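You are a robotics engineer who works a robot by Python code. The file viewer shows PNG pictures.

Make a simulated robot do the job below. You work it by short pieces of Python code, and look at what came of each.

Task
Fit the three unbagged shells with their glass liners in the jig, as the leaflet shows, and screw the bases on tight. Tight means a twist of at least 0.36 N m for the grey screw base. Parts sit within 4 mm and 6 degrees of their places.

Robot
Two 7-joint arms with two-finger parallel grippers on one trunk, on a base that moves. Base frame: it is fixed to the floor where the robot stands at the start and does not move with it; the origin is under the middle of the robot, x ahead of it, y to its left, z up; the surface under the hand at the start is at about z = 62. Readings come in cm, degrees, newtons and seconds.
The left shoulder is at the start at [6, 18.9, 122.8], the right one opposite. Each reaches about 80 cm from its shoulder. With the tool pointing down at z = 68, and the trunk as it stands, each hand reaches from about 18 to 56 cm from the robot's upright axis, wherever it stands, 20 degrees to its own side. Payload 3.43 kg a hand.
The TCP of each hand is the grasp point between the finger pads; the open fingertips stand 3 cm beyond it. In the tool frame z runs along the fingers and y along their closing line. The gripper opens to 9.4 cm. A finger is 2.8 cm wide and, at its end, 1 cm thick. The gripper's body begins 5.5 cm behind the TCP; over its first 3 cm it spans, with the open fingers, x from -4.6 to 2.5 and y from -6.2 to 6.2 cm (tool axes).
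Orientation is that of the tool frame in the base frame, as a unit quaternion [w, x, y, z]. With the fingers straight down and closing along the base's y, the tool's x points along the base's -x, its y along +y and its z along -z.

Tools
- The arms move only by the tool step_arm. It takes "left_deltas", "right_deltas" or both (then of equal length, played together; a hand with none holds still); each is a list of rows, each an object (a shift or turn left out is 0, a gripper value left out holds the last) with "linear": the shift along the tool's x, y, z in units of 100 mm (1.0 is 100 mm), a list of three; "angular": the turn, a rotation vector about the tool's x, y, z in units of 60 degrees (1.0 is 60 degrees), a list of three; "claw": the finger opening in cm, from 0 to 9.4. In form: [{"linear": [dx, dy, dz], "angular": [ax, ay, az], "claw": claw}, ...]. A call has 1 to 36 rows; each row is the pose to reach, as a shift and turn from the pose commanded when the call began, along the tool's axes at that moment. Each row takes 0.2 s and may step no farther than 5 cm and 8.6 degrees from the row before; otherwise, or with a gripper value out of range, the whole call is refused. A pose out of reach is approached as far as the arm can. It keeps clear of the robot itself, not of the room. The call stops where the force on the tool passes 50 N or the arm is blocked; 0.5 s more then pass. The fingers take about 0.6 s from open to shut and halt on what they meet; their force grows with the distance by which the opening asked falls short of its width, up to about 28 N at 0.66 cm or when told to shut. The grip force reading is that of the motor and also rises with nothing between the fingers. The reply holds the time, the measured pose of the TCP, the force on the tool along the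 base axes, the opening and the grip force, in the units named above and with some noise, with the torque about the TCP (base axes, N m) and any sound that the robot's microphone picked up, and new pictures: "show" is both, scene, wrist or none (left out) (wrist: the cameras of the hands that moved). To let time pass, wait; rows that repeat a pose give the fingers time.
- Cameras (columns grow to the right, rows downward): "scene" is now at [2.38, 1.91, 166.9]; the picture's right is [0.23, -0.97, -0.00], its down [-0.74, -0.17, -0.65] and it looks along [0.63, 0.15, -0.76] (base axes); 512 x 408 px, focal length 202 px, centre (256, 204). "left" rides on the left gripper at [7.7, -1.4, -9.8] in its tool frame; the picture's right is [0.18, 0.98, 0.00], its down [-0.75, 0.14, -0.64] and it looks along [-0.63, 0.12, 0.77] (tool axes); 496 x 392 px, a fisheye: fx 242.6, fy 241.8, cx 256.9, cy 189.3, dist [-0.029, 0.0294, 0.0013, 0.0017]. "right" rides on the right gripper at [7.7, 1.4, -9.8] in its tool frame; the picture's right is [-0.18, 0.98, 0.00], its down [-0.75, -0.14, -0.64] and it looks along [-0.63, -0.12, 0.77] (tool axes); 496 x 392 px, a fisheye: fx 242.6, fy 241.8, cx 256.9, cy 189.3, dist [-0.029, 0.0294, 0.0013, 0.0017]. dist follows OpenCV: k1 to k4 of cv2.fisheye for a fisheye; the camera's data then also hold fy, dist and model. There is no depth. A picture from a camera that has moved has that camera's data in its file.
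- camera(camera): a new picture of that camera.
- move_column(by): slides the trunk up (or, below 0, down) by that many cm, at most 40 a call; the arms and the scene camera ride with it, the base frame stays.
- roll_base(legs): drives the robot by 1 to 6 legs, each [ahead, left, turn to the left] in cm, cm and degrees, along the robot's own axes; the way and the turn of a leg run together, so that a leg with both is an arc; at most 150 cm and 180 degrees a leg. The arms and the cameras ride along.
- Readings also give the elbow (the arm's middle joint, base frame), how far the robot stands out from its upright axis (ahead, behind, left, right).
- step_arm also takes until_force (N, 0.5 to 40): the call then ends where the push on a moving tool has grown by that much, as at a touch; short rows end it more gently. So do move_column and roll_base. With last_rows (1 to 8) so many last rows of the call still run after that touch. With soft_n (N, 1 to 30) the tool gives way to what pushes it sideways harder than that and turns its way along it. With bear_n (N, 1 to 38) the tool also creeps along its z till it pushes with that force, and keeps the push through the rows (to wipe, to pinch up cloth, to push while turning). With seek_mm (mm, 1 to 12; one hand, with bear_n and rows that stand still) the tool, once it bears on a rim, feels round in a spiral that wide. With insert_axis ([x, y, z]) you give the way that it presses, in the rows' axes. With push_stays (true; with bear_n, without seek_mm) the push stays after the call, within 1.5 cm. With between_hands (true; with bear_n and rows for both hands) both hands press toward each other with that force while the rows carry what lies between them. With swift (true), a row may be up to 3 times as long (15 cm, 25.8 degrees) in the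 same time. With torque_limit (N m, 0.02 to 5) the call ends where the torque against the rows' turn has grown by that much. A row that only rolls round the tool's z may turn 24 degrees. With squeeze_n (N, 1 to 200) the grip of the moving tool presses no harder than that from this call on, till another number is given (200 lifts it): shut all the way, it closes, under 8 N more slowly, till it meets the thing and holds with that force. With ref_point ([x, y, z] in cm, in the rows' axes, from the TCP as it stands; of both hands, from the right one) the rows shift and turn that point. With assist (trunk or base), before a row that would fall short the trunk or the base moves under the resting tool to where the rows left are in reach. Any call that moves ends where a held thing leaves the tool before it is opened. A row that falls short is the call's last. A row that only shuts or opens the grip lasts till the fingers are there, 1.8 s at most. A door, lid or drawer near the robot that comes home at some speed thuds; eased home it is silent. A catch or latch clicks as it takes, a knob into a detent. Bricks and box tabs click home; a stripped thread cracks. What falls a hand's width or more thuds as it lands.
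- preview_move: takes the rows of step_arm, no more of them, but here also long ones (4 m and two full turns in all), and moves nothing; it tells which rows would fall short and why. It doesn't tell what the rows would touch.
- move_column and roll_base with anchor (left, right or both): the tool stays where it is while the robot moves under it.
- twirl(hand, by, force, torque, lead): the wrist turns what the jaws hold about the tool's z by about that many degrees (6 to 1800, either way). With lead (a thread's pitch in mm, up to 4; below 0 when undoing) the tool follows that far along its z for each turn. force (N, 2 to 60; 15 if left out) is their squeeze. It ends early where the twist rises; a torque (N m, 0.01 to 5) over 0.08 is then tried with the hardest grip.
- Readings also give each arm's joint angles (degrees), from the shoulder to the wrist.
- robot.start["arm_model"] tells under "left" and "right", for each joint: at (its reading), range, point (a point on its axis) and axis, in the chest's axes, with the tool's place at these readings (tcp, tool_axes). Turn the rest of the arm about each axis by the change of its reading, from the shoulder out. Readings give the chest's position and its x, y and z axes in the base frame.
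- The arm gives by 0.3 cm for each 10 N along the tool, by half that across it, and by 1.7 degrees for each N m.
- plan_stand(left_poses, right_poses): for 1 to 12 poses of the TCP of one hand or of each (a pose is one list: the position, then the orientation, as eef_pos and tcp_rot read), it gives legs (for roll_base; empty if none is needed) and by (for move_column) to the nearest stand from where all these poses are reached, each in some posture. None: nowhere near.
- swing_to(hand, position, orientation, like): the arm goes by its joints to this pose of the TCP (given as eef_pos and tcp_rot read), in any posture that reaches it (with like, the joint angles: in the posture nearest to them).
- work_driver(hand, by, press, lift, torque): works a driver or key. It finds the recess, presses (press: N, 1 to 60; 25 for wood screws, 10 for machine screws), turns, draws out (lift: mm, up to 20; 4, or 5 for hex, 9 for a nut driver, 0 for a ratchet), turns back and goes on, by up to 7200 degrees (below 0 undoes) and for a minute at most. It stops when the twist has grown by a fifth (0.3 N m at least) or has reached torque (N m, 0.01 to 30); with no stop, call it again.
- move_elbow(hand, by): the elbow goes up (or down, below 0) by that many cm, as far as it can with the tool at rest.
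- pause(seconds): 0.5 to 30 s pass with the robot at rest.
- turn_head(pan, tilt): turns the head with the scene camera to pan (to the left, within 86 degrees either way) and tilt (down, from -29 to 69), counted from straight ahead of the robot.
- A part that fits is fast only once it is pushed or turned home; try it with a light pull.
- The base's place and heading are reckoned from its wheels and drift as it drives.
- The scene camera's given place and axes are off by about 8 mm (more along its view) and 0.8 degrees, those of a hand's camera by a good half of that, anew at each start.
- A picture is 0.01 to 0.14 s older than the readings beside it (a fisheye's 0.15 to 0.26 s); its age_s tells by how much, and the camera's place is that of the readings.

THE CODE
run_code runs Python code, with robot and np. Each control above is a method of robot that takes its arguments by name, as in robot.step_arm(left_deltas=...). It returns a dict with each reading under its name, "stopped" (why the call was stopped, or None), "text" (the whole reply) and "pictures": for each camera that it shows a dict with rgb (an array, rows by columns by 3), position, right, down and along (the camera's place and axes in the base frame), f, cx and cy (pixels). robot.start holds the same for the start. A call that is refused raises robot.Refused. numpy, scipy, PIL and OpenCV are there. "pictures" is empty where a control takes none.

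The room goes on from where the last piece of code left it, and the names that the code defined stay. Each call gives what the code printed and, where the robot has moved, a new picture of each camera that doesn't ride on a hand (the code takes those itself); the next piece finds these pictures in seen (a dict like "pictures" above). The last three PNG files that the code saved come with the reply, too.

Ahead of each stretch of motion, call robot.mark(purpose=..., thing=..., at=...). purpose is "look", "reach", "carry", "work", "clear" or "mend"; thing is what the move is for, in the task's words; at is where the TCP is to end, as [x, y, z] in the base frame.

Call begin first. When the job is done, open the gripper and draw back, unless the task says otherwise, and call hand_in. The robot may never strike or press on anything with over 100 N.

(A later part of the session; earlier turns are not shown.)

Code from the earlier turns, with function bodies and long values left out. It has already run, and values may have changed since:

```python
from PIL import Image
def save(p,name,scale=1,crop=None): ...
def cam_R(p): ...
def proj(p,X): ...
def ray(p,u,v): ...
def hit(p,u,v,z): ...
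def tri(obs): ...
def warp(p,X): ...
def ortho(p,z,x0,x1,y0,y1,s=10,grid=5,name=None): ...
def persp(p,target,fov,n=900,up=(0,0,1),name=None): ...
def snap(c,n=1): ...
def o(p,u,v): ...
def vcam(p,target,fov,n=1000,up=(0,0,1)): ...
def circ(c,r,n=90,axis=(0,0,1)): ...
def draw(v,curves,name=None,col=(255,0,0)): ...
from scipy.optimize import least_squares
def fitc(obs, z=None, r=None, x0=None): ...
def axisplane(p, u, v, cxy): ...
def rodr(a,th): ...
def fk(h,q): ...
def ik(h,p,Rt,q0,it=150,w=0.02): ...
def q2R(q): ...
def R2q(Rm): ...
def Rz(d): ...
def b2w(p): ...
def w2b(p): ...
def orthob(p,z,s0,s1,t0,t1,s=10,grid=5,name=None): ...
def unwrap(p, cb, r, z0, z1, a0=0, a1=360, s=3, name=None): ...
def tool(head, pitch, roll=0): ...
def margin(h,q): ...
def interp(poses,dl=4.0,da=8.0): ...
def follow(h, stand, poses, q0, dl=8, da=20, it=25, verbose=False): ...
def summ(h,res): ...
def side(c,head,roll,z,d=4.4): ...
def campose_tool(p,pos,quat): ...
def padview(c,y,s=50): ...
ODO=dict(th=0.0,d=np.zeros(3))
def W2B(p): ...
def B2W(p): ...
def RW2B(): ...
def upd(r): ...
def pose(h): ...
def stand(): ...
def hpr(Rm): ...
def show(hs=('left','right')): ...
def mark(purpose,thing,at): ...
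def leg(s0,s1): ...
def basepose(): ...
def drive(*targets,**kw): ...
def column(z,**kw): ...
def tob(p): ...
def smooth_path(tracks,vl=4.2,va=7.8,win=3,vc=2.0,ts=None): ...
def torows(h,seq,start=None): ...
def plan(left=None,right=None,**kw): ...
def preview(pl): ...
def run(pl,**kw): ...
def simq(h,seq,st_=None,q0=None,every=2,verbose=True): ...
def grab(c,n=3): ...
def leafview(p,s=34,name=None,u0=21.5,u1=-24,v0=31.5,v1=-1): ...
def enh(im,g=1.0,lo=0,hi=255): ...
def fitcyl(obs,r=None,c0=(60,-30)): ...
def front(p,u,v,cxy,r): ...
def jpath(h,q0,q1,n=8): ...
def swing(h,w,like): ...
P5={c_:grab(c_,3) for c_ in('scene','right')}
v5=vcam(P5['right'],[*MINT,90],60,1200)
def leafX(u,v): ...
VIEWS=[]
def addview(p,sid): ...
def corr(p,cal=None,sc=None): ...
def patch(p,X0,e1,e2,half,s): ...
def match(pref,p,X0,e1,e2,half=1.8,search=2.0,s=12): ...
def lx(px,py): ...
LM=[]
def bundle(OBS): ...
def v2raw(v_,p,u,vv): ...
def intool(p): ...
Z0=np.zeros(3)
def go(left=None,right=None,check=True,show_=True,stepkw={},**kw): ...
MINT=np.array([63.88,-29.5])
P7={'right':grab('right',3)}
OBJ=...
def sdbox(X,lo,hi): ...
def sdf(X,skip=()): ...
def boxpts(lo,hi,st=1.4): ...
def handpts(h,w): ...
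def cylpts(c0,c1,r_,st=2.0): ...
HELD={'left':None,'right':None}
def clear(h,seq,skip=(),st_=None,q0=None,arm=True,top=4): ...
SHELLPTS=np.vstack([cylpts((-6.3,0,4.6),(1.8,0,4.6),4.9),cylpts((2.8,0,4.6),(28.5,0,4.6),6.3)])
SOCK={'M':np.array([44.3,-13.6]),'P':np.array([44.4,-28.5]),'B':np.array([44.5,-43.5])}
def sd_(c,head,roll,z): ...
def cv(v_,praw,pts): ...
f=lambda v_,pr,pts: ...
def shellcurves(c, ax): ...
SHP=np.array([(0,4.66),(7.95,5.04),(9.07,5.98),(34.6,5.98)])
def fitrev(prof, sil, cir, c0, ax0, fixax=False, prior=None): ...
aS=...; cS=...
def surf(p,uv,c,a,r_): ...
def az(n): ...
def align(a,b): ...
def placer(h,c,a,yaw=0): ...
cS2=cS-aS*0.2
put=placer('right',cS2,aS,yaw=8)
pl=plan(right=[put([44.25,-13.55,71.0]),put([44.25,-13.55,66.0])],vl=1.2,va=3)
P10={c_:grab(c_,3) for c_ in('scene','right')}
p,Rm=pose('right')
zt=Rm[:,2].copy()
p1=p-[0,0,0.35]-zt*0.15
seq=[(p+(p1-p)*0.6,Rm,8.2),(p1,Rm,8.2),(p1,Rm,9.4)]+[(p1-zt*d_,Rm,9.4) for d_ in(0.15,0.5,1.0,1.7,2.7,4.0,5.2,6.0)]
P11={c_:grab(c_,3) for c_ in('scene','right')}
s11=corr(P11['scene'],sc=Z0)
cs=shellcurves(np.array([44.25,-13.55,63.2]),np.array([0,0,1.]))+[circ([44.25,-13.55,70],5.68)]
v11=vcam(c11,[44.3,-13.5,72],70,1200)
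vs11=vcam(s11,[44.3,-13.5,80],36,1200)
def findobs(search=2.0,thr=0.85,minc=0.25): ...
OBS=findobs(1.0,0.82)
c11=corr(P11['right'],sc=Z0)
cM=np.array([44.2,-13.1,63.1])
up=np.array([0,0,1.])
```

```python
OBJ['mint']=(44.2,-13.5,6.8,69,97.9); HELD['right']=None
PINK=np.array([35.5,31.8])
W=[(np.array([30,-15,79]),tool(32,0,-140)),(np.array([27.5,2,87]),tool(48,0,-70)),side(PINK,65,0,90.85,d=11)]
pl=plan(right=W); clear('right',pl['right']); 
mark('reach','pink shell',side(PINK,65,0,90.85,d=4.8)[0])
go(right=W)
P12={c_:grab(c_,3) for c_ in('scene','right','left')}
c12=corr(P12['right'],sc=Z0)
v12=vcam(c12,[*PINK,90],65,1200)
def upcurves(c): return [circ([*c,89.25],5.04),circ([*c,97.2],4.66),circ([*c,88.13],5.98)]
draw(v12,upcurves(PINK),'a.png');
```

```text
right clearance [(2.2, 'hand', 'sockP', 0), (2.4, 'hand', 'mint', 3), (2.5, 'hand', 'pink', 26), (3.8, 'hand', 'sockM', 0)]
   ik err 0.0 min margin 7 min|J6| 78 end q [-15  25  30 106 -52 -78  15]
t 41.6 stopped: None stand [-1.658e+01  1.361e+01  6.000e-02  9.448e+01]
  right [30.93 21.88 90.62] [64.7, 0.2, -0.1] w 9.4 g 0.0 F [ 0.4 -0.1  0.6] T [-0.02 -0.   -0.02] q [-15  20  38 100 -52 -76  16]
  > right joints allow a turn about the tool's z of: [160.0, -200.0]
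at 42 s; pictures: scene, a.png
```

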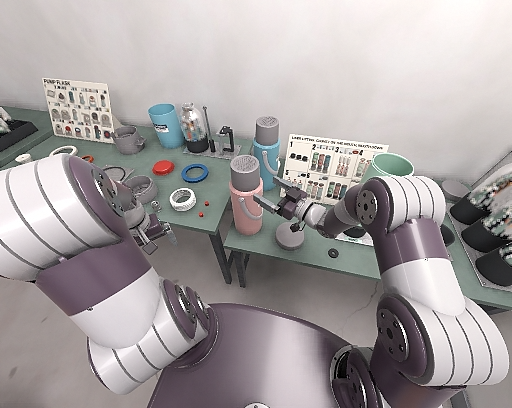

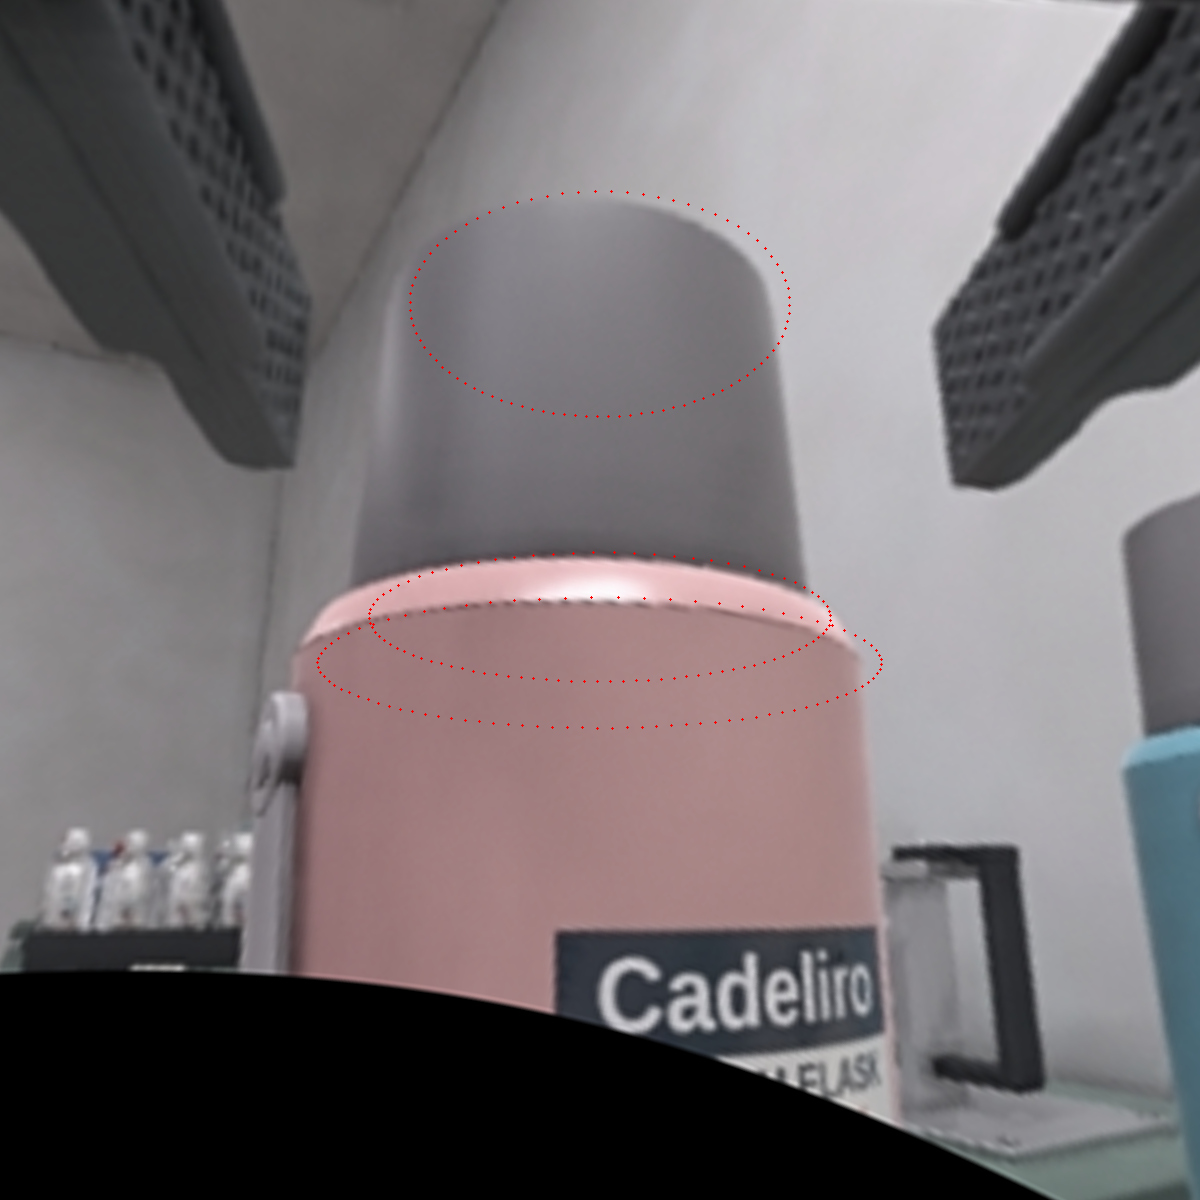

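```python
UPP=np.array([(0,5.98),(25.53,5.98),(26.65,5.04),(34.6,4.66)])
cP,_=fitrev(UPP,[(v12,[(293,662),(863,670),(878,850),(898,1100),(352,575),(805,575),(372,420),(785,420),(768,310)])],
   [(v12,25.53,5.98,[(350,620),(450,607),(580,602),(700,608),(800,628)])],np.r_[PINK,62.6],[0,0,1.],fixax=True)
print([(round(x[0],1),round(az(x[1]),1)) for x in [surf(v12,uv,cP,up,5.98) for uv in[(556,932),(876,928)]]])
# the same fit on the mint pictures, to compare with the grasp that worked
c5n=corr(P5['right'],sc=Z0)
cm,_=fitrev(UPP,[(c5n,cv(v5,P5['right'],[(339,676),(845,690),(862,940),(874,1080),(384,620),(798,620),(396,500),(786,500)]))],[(c5n,25.53,5.98,cv(v5,P5['right'],[(595,638)]))],np.r_[MINT,62.6],[0,0,1.],fixax=True)
tp,Rt=P7['right']['tcp']; print('mint in tool at grasp',Rt.T@(cm-tp))
```

```text
fit [35.04 31.94 62.52] [0. 0. 1.] tilt 0.0 res [-0.    0.05  0.03  0.   -0.03  0.01  0.   -0.01 -0.09  0.08 -0.01 -0.03
 -0.01 -0.03]
[(np.float64(20.6), np.float64(239.4)), (np.float64(20.5), np.float64(303.7))]
fit [ 63.85 -29.33  62.47] [0. 0. 1.] tilt 0.0 res [ 0.07 -0.01 -0.02  0.03 -0.04 -0.01 -0.03  0.01 -0.06]
mint in tool at grasp [28.52803511  0.07283122  4.52008339]
at 42 s; pictures: none, as the robot has not moved
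```

```python
PINK=cP[:2].copy()
w=side(PINK,65,0,90.9,d=4.6)
pl=plan(right=[side(PINK,65,0,90.9,d=7.5),w],vl=[2.5,1.3],win=2)
pl['right']=[(a,b,None) for a,b,c_ in pl['right']]+[(w[0],w[1],None)]+[(w[0],w[1],7.8)]*3
run(pl);show(['right'])
P13={'right':grab('right',2)}
a=np.asarray(P7['right']['rgb']);b=np.asarray(P13['right']['rgb'])
Image.fromarray(np.vstack([a[:260],b[:260]])).resize((992,1040)).save('a.png')
```

```text
t 43.9 stopped: None stand [-1.658e+01  1.362e+01  6.000e-02  9.448e+01]
  right [33.1  27.62 91.11] [65.2, -0.1, 0.1] w 9.12 g 28.3 F [ 0.2 -0.6  0.9] T [-0.01 -0.02 -0.05] q [-22  26  35  92 -46 -71  19]
  > right joints allow a turn about the tool's z of: [150.0, -200.0]
at 44 s; pictures: scene, a.png
```

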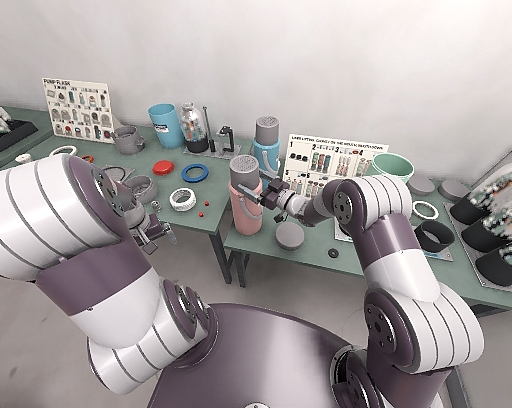

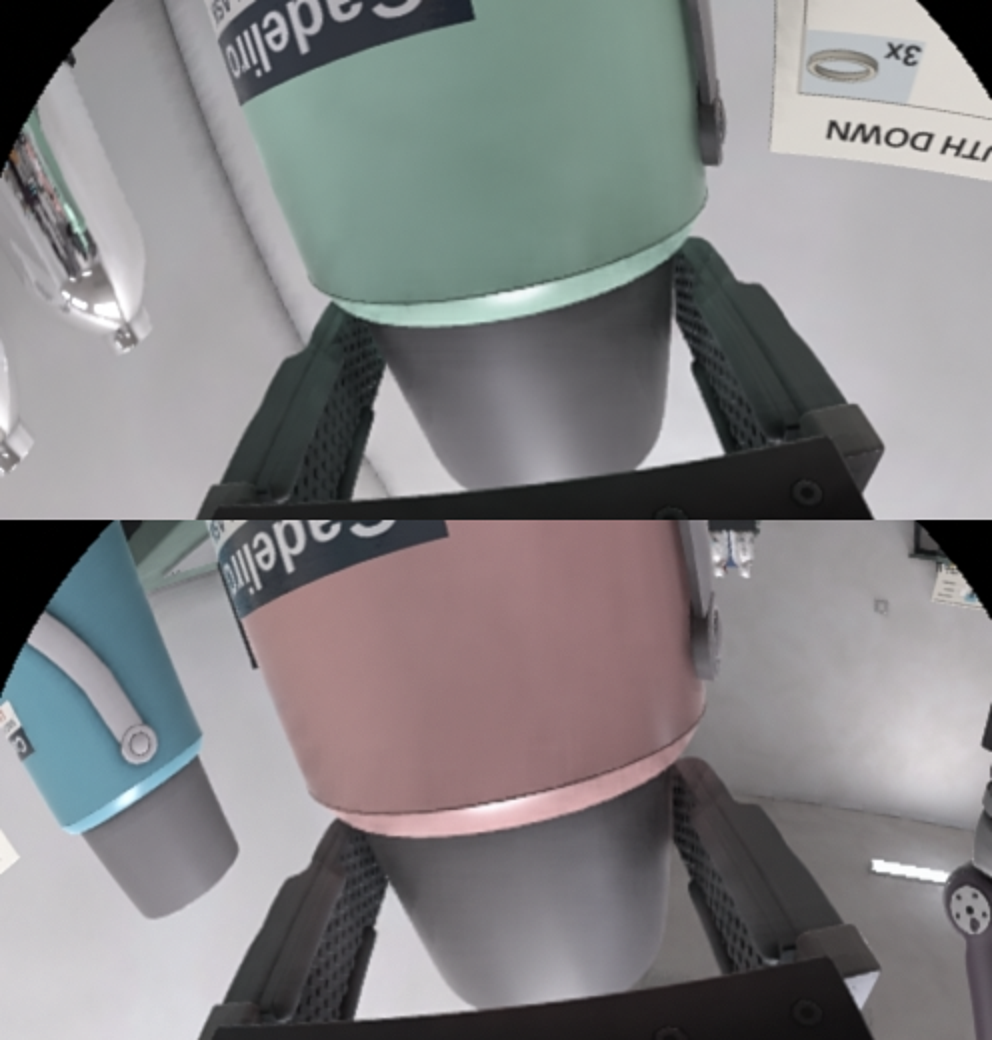

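```python
p,Rm=pose('right'); p1=p+Rm[:,2]*0.32-[0,0,0.2]
mark('mend','pink shell',p1)
run({'right':[(p,Rm,9.4),(p+(p1-p)*0.6,Rm,9.4),(p1,Rm,9.4),(p1,Rm,9.4),(p1,Rm,9.4),(p1,Rm,7.8),(p1,Rm,7.8)]});show(['right'])
HELD['right']=SHELLPTS
W=[sd_(PINK+[0,-1],65,0,97),sd_((32,24),55,-10,100),sd_((32,14),42,-90,101),sd_((35,4),32,-180,99)]
pl=plan(right=W); clear('right',pl['right'],top=6); preview(pl)
```

```text
t 45.7 stopped: None stand [-1.658e+01  1.362e+01  6.000e-02  9.448e+01]
  right [33.4  28.03 90.75] [65.2, 0.0, 0.0] w 9.23 g 28.2 F [ 1.2 -1.5  0. ] T [-0.01 -0.   -0.02] q [-23  27  35  91 -46 -70  19]
  > right joints allow a turn about the tool's z of: [150.0, -200.0]
right clearance [(-6.0, 'held', 'pink', 3), (-2.2, 'hand', 'pink', 0), (-2.2, 'held', 'mint', 14), (0.5, 'held', 'table', 0), (3.8, 'held', 'base1', 3), (6.9, 'wrist', 'pink', 0)]
   ik err 0.0 min margin 9 min|J6| 64 end q [   9   -3   35  124  -44  -72 -163]
29 rows: every row is in reach
at 46 s; pictures: scene
```

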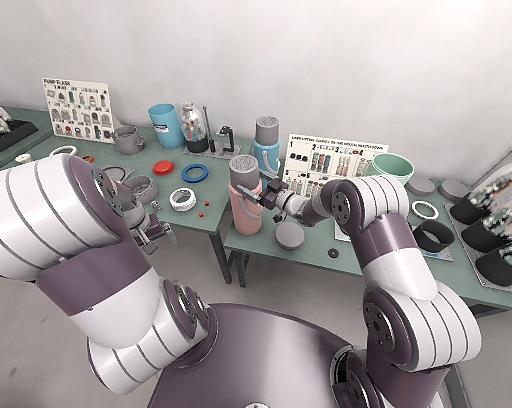

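```python
OBJ.pop('pink',None)
W=[sd_(PINK+[0,-0.5],65,0,96),sd_((34,28),58,-12,100),sd_((34,22),48,-90,103),sd_((38,13),36,-170,106.5),sd_((41,4),30,-180,107.5)]
pl=plan(right=W,va=18,vl=4); clear('right',pl['right'],top=6)
mark('carry','pink shell',sd_(SOCK['P'],25,180,72)[0])
go(right=W,va=18,vl=4,check=False,stepkw=dict(swift=True)) if 'every row' in preview(pl)['text'] else None
P14={c_:grab(c_,2) for c_ in('scene','right')}
save(P14['right'],'a.png',2)
```

```text
right clearance [(0.5, 'held', 'table', 0), (4.4, 'held', 'base1', 2), (6.7, 'hand', 'mint', 16), (6.9, 'held', 'mint', 16), (8.6, 'held', 'blue', 5), (8.6, 'held', 'table2', 0)]
   ik err 0.0 min margin 17 min|J6| 53 end q [   6    1   17  117  -46  -56 -150]
17 rows: every row is in reach
t 50.2 stopped: None stand [-1.665e+01  1.330e+01  6.000e-02  9.518e+01]
  right [ 36.77   1.76 107.65] [29.9, -0.0, -179.8] w 9.11 g 27.9 F [-0.4 -0.4 -3.6] T [-0.09  0.11  0.01] q [   6   -7   32  109  -46  -54 -148]
  > right joints allow a turn about the tool's z of: [320.0, -30.0]
at 50 s; pictures: scene, a.png
```

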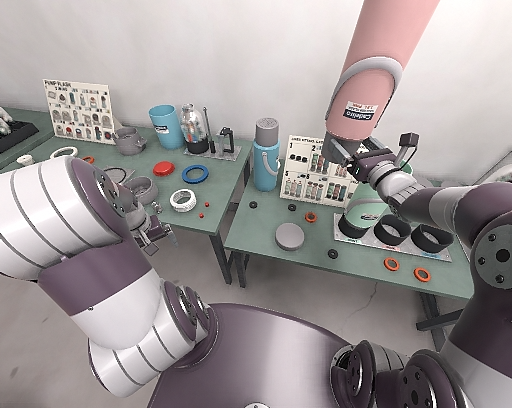

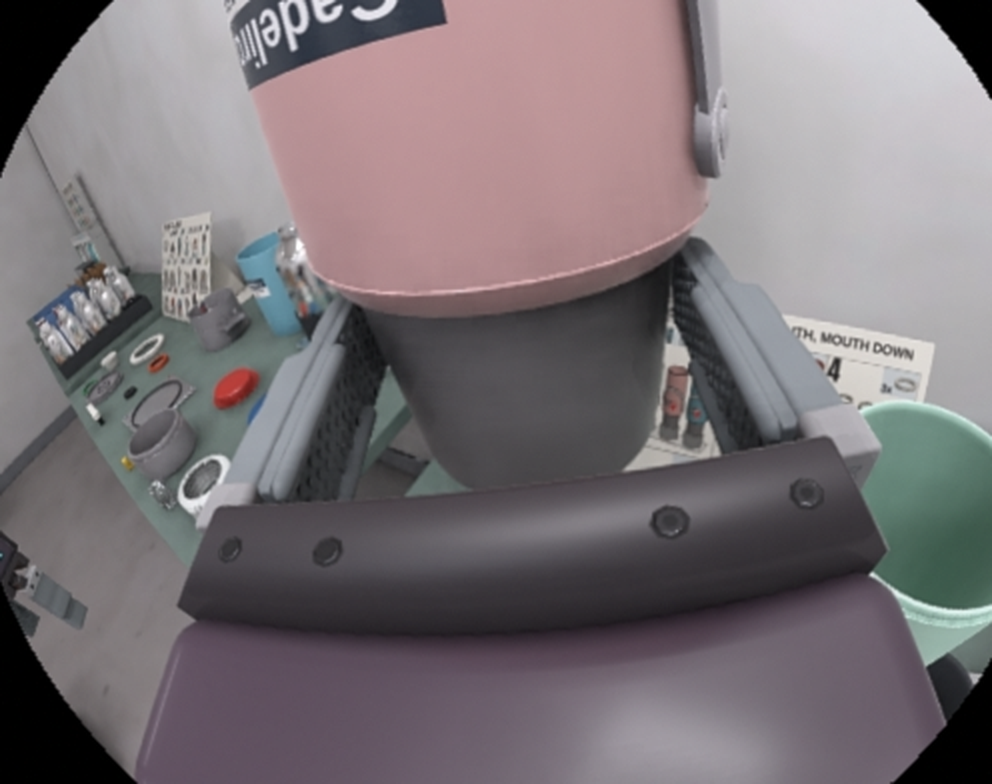

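```python
addview(P14['scene'],1)
def localize(ps,search=2.0,thr=0.8,apply=True):
    """ps: pictures taken at the present stand (bench frame with the present ODO). Solves the stand's shift and folds it into ODO."""
    sc=np.zeros(3)
    for it_,sr in enumerate((search,0.8)):
        ob=[]
        for li,l in enumerate(LM):
            if l.get('gone'): continue
            pr=corr(VIEWS[l['ref']]); n=np.cross(l['e1'],l['e2']); d=ray(pr,*l['ruv']); X0=pr['position']+d*((l['X']-pr['position'])@n)/(d@n)
            for pi,p in enumerate(ps):
                q=corr(p,sc=sc); uv=proj(q,X0); w_=X0-q['position']; cosv=abs(w_@n)/np.linalg.norm(w_)
                if not(8<uv[0]<q['rgb'].shape[1]-8 and 8<uv[1]<q['rgb'].shape[0]-8) or w_@q['along']<0 or cosv<(0.6 if l['half']>2.5 else 0.25): continue
                X,s_=match(pr,q,X0,l['e1'],l['e2'],l['half'],sr)
                if X is not None and s_>thr: ob.append((pi,l['X'],proj(q,X)))
        if len(ob)<3: print('too few',len(ob)); return None
        def res(x): return np.concatenate([(proj(corr(ps[pi],sc=x),X)-uv)/0.25 for pi,X,uv in ob]+[x/[1.5,1.5,0.5]])
        s=least_squares(res,sc,loss='soft_l1'); sc=s.x
    print('shift',sc.round(2),'n',np.bincount([o_[0] for o_ in ob]),'med px',round(float(np.median(np.abs(s.fun[:-3]))*0.25),2),'sd',np.sqrt(np.diag(np.linalg.inv(s.jac.T@s.jac))).round(2))
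    if apply:
        ODO['d']=Rz(sc[2])@ODO['d']+[sc[0],sc[1],0]; ODO['th']+=sc[2]
        for p in ps:
            p['position']=Rz(sc[2])@p['position']+[sc[0],sc[1],0]
            for k_ in('right','down','along'):p[k_]=Rz(sc[2])@p[k_]
            if 'tcp' in p: p['tcp']=(Rz(sc[2])@p['tcp'][0]+[sc[0],sc[1],0],Rz(sc[2])@p['tcp'][1])
    return sc
drive((-17,-1.5,0)); show(['right'])
P15={c_:grab(c_,3) for c_ in('scene','right')}
localize([P15['scene'],P15['right']]); show(['right'])
c15=corr(P15['right'],sc=Z0); s15=corr(P15['scene'],sc=Z0)
tp,Rt=pose('right'); C0=tp+Rt@[-6.1,0,4.8]
v15=vcam(c15,C0+[0,0,7],90,1300); draw(v15,shellcurves(C0,up),'a.png')
vs15=vcam(s15,C0+[0,0,10],45,1300); draw(vs15,shellcurves(C0,up),'b.png');
```

```text
t 51.9 stopped: None stand [-1.717e+01 -1.920e+00 -7.000e-02  9.498e+01]
  right [ 36.32 -13.82 107.6 ] [29.8, -0.0, -179.9] w 9.11 g 27.8 F [ 0.   1.  -2.7] T [-0.06  0.11  0.02] q [   6   -7   32  109  -46  -54 -148]
shift [-0.12  0.32 -0.2 ] n [15] med px 0.07 sd [0.05 0.17 0.16]
t 51.9 stopped: None stand [-17.29  -1.55  -0.27  94.98]
  right [ 36.16 -13.63 107.6 ] [29.6, -0.0, -179.9] w 9.11 g 27.8 F [ 0.   1.  -2.7] T [-0.06  0.11  0.02] q [   6   -7   32  109  -46  -54 -148]
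at 52 s; pictures: scene, a.png, b.png
```

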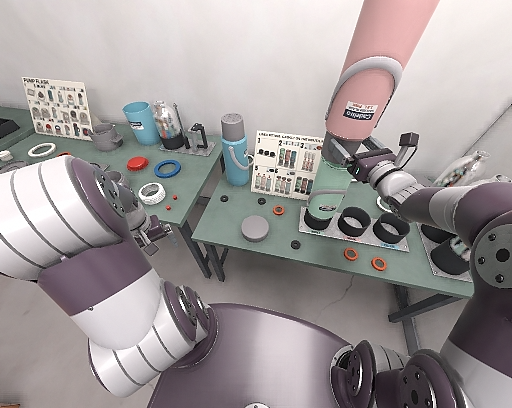

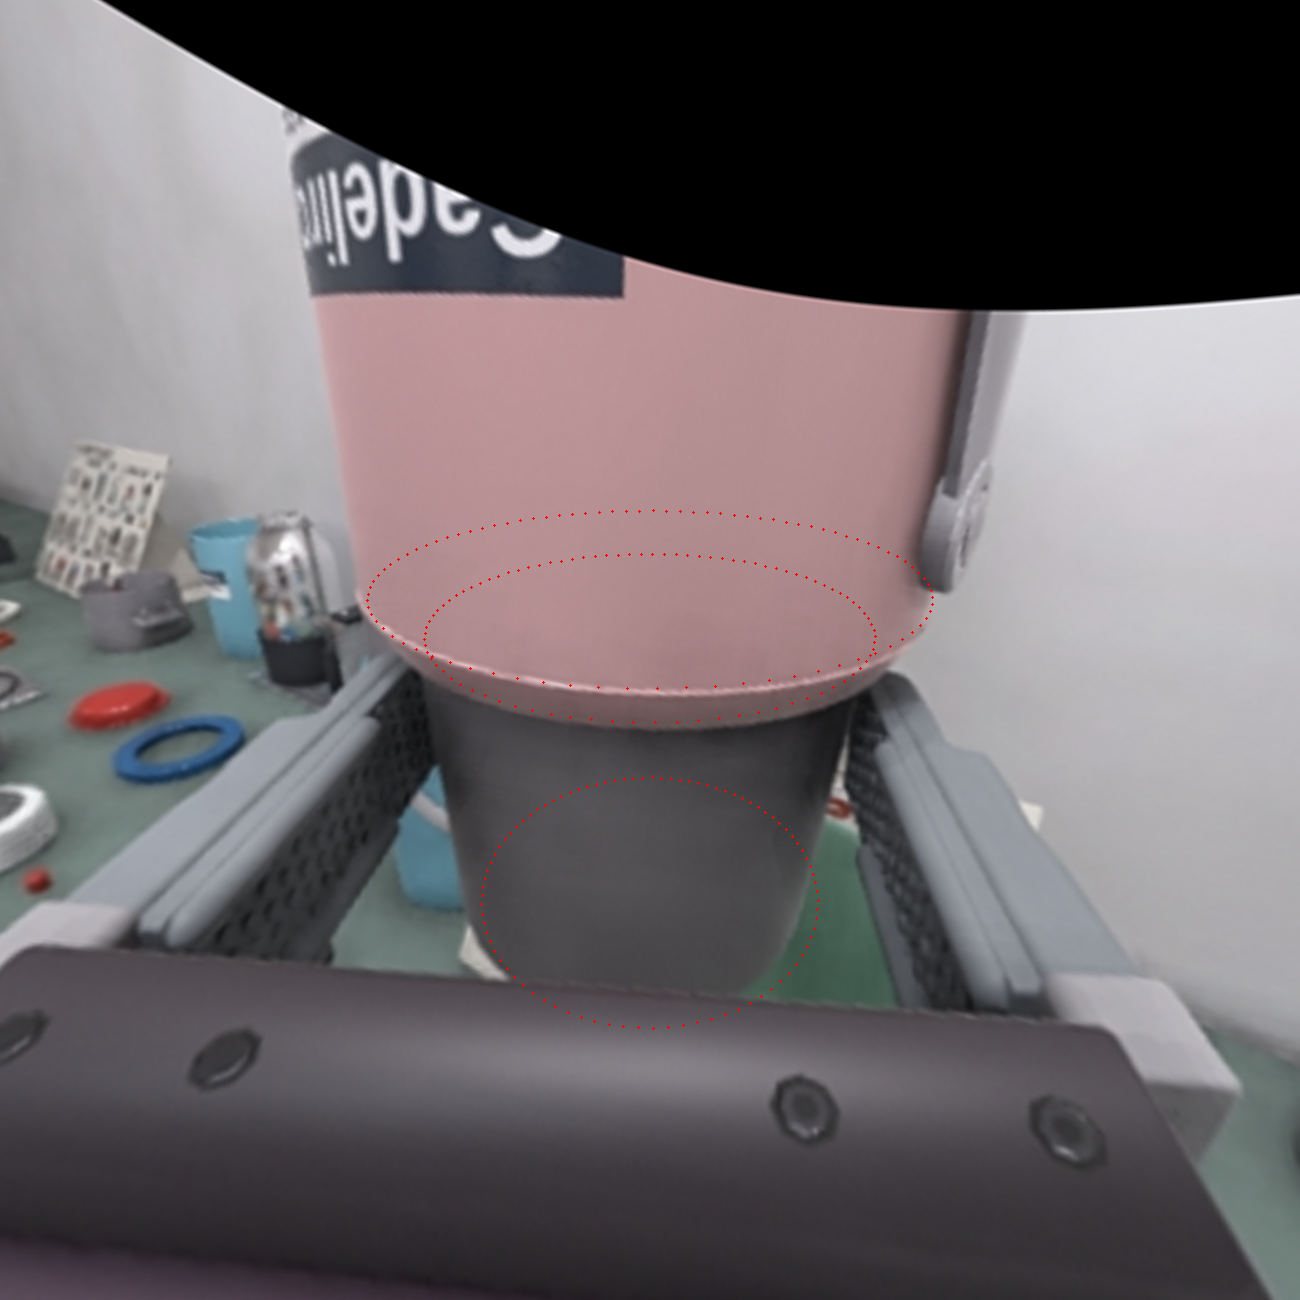

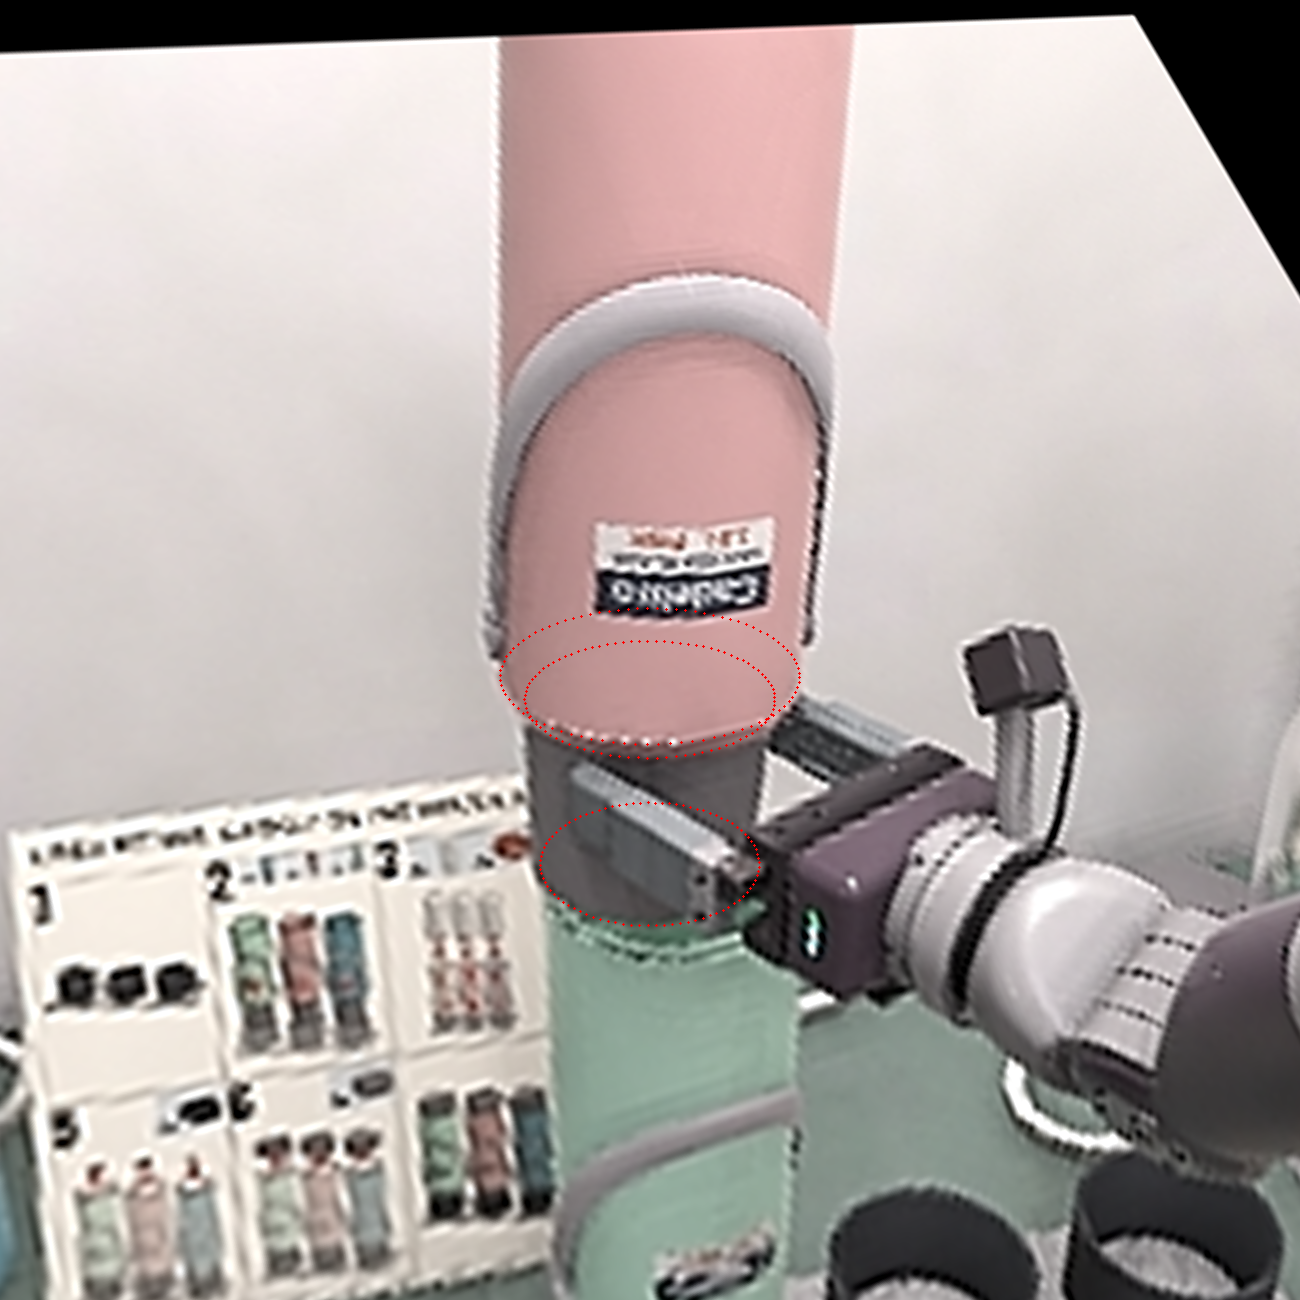

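```python
cS,aS=fitrev(SHP,[(vs15,[(498,60),(497,300),(855,60),(838,300)]),(v15,[(314,300),(336,440),(357,580),(443,770),(468,900),(833,760),(803,895)])],
  [(v15,9.07,5.98,[(400,636),(500,676),(650,693),(760,688),(850,670)])],C0,up)
print([(round(x[0],1),round(az(x[1]),1)) for x in [surf(v15,(624,297),cS,aS,5.98)]+[surf(vs15,uv,cS,aS,5.98) for uv in[(596,612),(770,606)]]])
tp,Rt=pose('right'); print('in tool',(Rt.T@(cS-tp)).round(2),(Rt.T@aS).round(3))
SOCK={'M':np.array([44.15,-13.55]),'P':np.array([44.2,-28.45]),'B':np.array([44.3,-43.4])}
```

```text
fit [ 40.32 -10.75 101.59] [-0.0029 -0.0451  0.999 ] tilt 2.59 res [ 0.04  0.05 -0.05  0.16 -0.04 -0.02  0.03  0.01 -0.01 -0.08  0.03  0.04
 -0.01 -0.   -0.   -0.02]
[(np.float64(14.1), np.float64(210.9)), (np.float64(14.0), np.float64(147.9)), (np.float64(13.9), np.float64(213.1))]
in tool [-6.01 -0.45  5.04] [ 0.999  0.037 -0.024]
at 52 s; pictures: none, as the robot has not moved
```

```python
put=placer('right',cS,aS,yaw=-7)
tp,Rt=pose('right'); ct=Rt.T@(cS-tp); at=Rt.T@aS
HELD['right']=np.vstack([cylpts(ct,ct+8*at,4.9),cylpts(ct+9*at,ct+34.6*at,6.0),cylpts(ct+10*at,ct+24*at,6.7)])
SP=SOCK['P']
W=[put([42.5,-25,102]),put([44,-29.3,97.5]),put([SP[0],SP[1]-0.5,82]),put([*SP,71.3])]
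pl=plan(right=W); clear('right',pl['right'],top=5)
go(right=W)
P16={c_:grab(c_,3) for c_ in('scene','right')}
c16=corr(P16['right'],sc=Z0); s16=corr(P16['scene'],sc=Z0)
tp,Rt=pose('right'); C0=tp+Rt@ct; print(C0,Rt@at)
cs=shellcurves(C0,Rt@at)+[circ([*SP,69.6],5.7),circ([*SP,63.1],5.75),circ([*SOCK['B'],69.6],5.7)]
v16=vcam(c16,C0+[0,0,4],90,1100); draw(v16,cs,'a.png')
vs16=vcam(s16,C0+[0,0,10],36,1100); draw(vs16,cs,'b.png');
```

```text
right clearance [(1.6, 'held', 'mint', 14), (1.9, 'held', 'sockP', 14), (4.6, 'hand', 'mint', 14), (4.6, 'held', 'sockM', 14), (4.7, 'held', 'sockB', 14)]
   ik err 0.0 min margin 3 min|J6| 55 end q [  29   39   55   68  -53  -78 -168]
t 55.3 stopped: None stand [-17.24  -1.55  -0.27  94.98]
  right [ 39.9  -30.31  77.13] [22.6, 1.3, 178.0] w 9.1 g 28.0 F [ 0.2  0.5 -3. ] T [-0.08  0.13  0.  ] q [  29   44   47   75  -53  -80 -171]
  > right joints allow a turn about the tool's z of: [350.0, 0.0]
[ 44.33283943 -28.21432295  70.99082964] [-2.78471488e-04 -2.19703253e-03  9.99997548e-01]
at 55 s; pictures: scene, a.png, b.png
```

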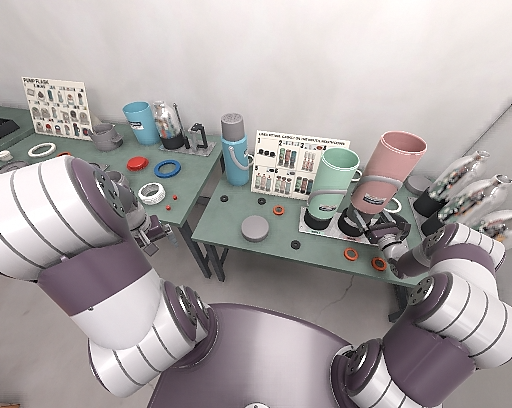

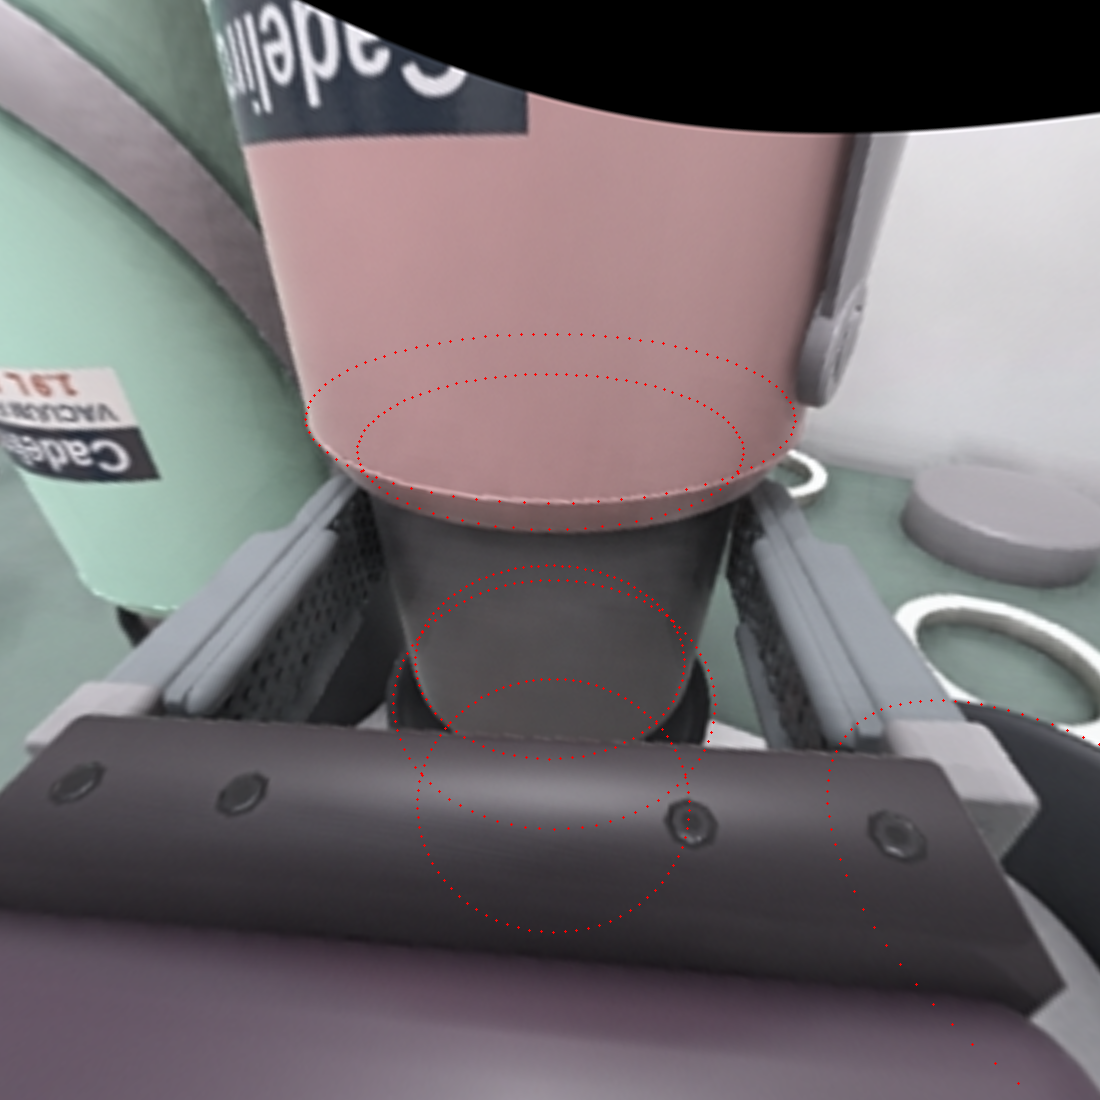

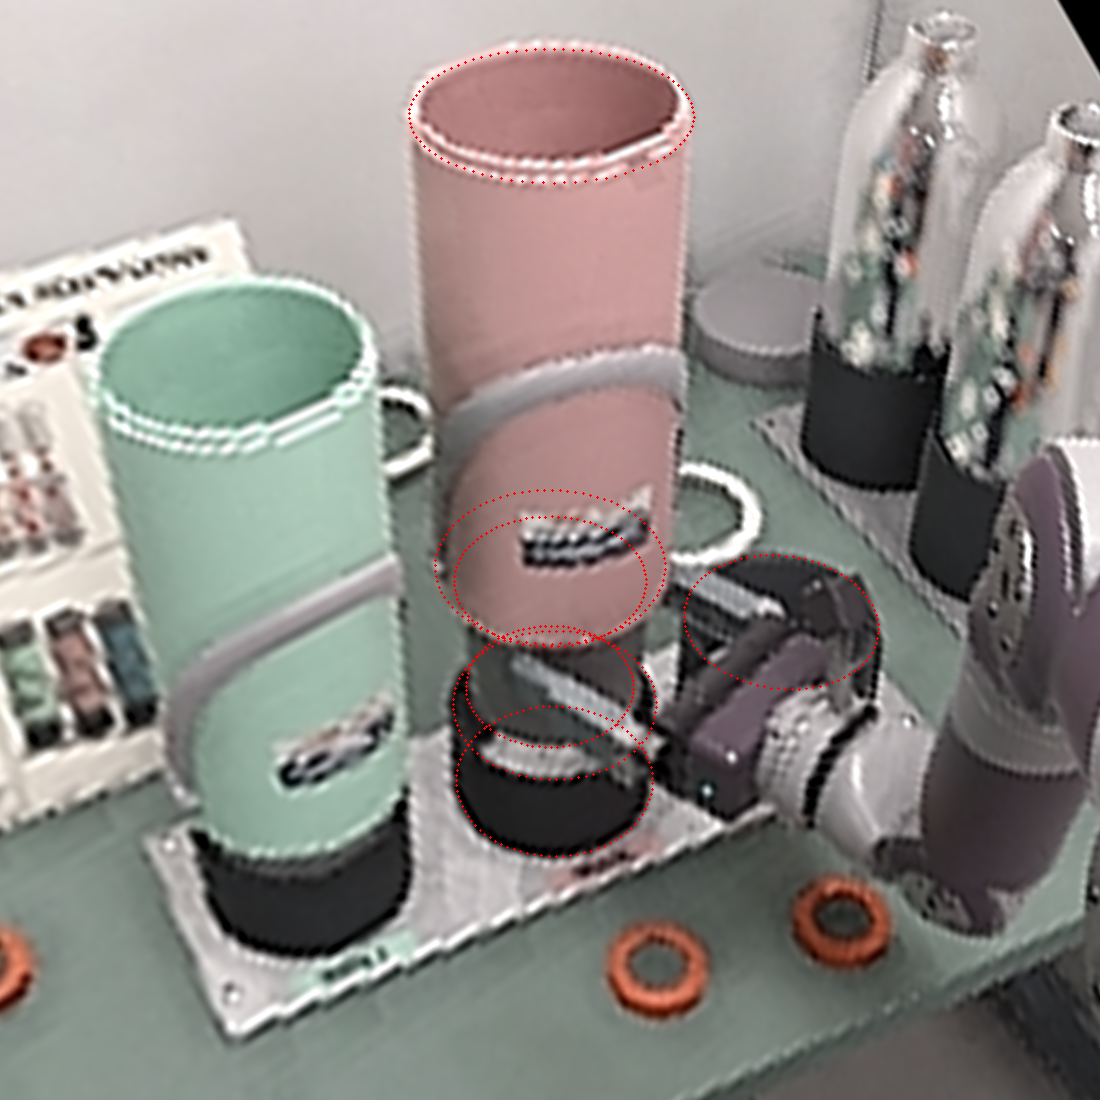

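```python
def seat_and_release(SP,yaw=0,zend=65.6):
    tp,Rt=pose('right'); put=placer('right',tp+Rt@ct,Rt@at,yaw=yaw)
    r=go(right=[put([SP[0]-0.05,SP[1],zend])],vl=1.3,win=2,stepkw=dict(until_force=5))
    if r['stopped']: return False
    p,Rm=pose('right'); zt=Rm[:,2].copy(); zt[2]=0
    seq=[(p-zt*0.1,Rm,9.4)]+[(p-zt*d_+[0,0,dz],Rz(yw)@Rm@Rz(rl),9.4) for d_,yw,rl,dz in((0.25,0,0,0),(0.6,0,0,0),(1.1,0,0.5,0),(1.9,0.5,1,0),(3.0,1,2.5,0.2),(4.4,2,5,0.6),(5.6,3,8,1.1),(6.4,3,10,1.5))]
    HELD['right']=None
    pv=robot.preview_move(right_deltas=torows('right',seq))['text']; print(pv)
    if 'every row' not in pv: return False
    mark('clear',THING,seq[-1][0]); run({'right':seq}); show(['right']); return True
THING='pink shell'
ok=seat_and_release(SP+[0,0.1],yaw=2)
P17={c_:grab(c_,3) for c_ in('scene','right')}
c17=corr(P17['right'],sc=Z0); s17=corr(P17['scene'],sc=Z0)
cs=shellcurves(np.r_[SP,63.1],up)+[circ([*SP,69.6],5.68)]
v17=vcam(c17,[*SP,72],70,1100);draw(v17,cs,'a.png')
vs17=vcam(s17,[*SP,80],40,1100);draw(vs17,cs,'b.png');
```

```text
t 58.0 stopped: stopped in row 7 (right hand): the force on the tool changed by as much as was asked; the commanded pose now lies on the row's line, as far along as the tool got stand [-17.24  -1.53  -0.27  94.98]
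  right [ 39.7  -30.52  73.01] [24.2, 1.4, 178.1] w 9.1 g 28.0 F [ 1.3  1.1 -2. ] T [0.02 0.07 0.02] q [  30   52   46   68  -55  -81 -171]
  > right joints allow a turn about the tool's z of: [350.0, 0.0] / stopped in row 7 (right hand): the force on the tool changed by as much as was asked; the commanded pose now lies on the row's line, as far along as the tool got
at 58 s; pictures: scene, a.png, b.png
```

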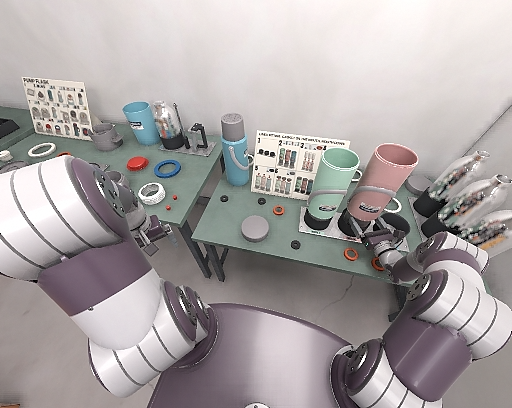

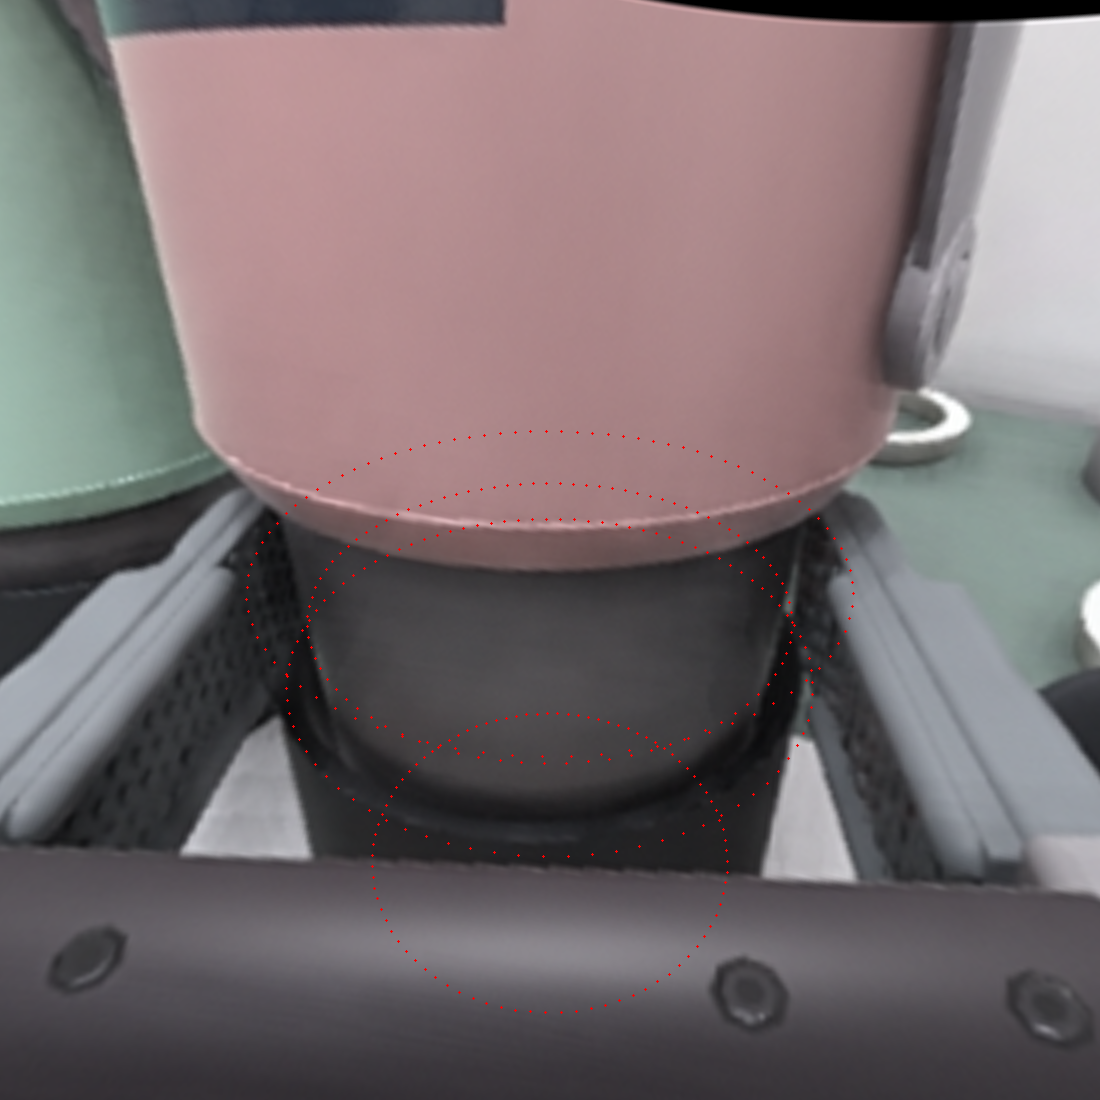

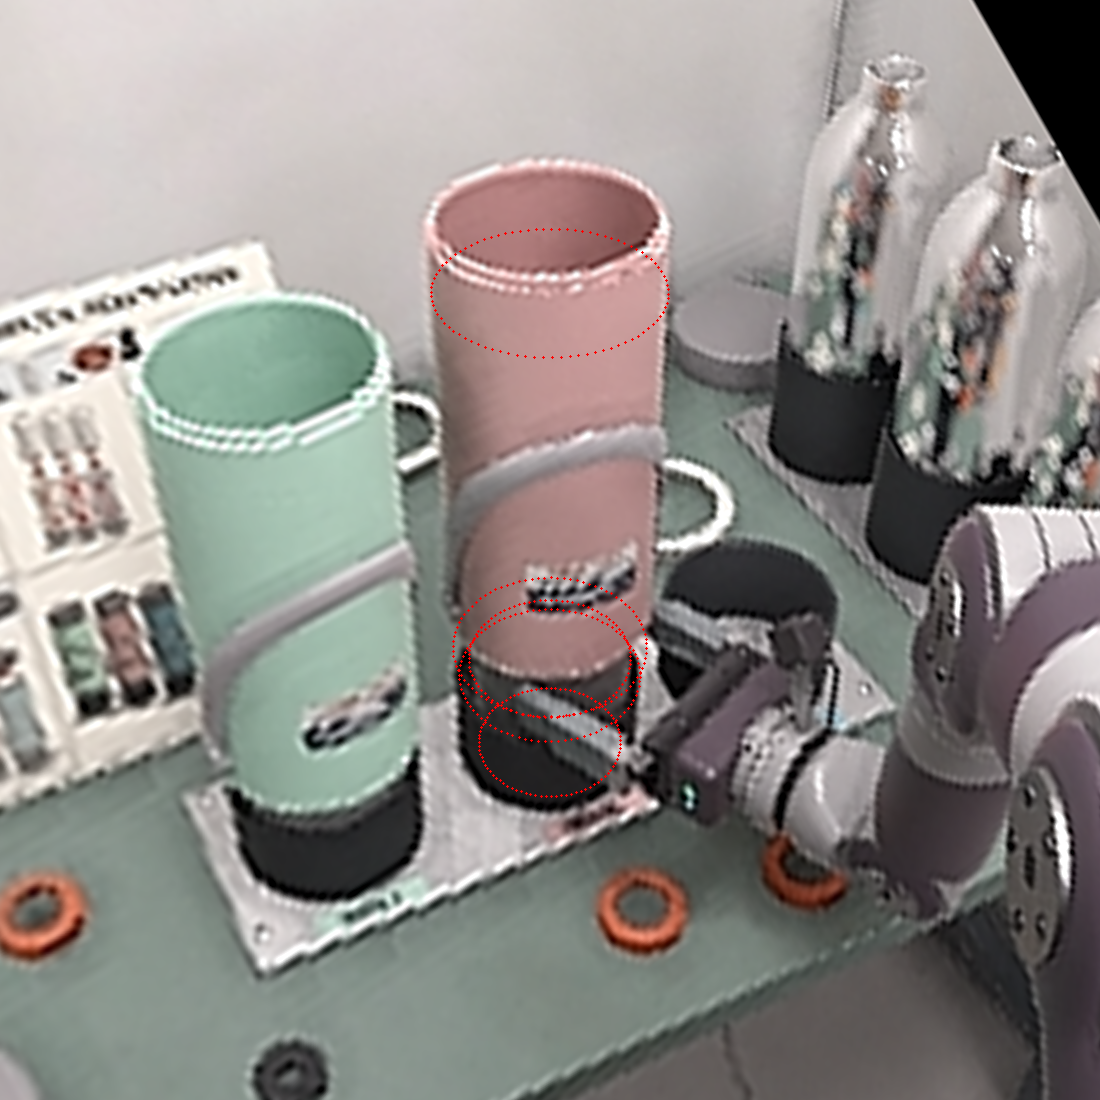

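```python
tp,Rt=pose('right'); print(tp+Rt@ct)
cnow=tp+Rt@ct
ok=seat_and_release(np.array([cnow[0]+0.35,cnow[1]+0.15]),yaw=0)
P17={c_:grab(c_,3) for c_ in('scene','right')}
c17=corr(P17['right'],sc=Z0); s17=corr(P17['scene'],sc=Z0)
SP=np.array([44.4,-28.35])
cs=shellcurves(np.r_[SP,63.1],up)+[circ([*SP,69.6],5.68)]
v17=vcam(c17,[*SP,72],70,1100);draw(v17,cs,'a.png')
vs17=vcam(s17,[*SP,80],40,1100);draw(vs17,cs,'b.png');
```

```text
[ 44.06272148 -28.29474186  66.86229616]
t 59.2 stopped: None stand [-17.24  -1.55  -0.27  94.98]
  right [ 40.   -30.41  71.57] [24.1, 1.5, 178.0] w 9.1 g 28.4 F [-0.  -0.8 -1.6] T [-0.07  0.12 -0.02] q [  29   55   46   66  -55  -81 -171]
  > right joints allow a turn about the tool's z of: [350.0, 0.0]
every row is in reach
t 61.5 stopped: None stand [-17.29  -1.54  -0.27  94.98]
  right [ 34.14 -33.23  73.09] [27.2, 1.4, -172.1] w 9.4 g 0.1 F [ 0.1 -0.5  0.2] T [-0.    0.01  0.02] q [  39   50   48   73  -67  -85 -164]
  > right joints allow a turn about the tool's z of: [340.0, -10.0]
at 62 s; pictures: scene, a.png, b.png
```

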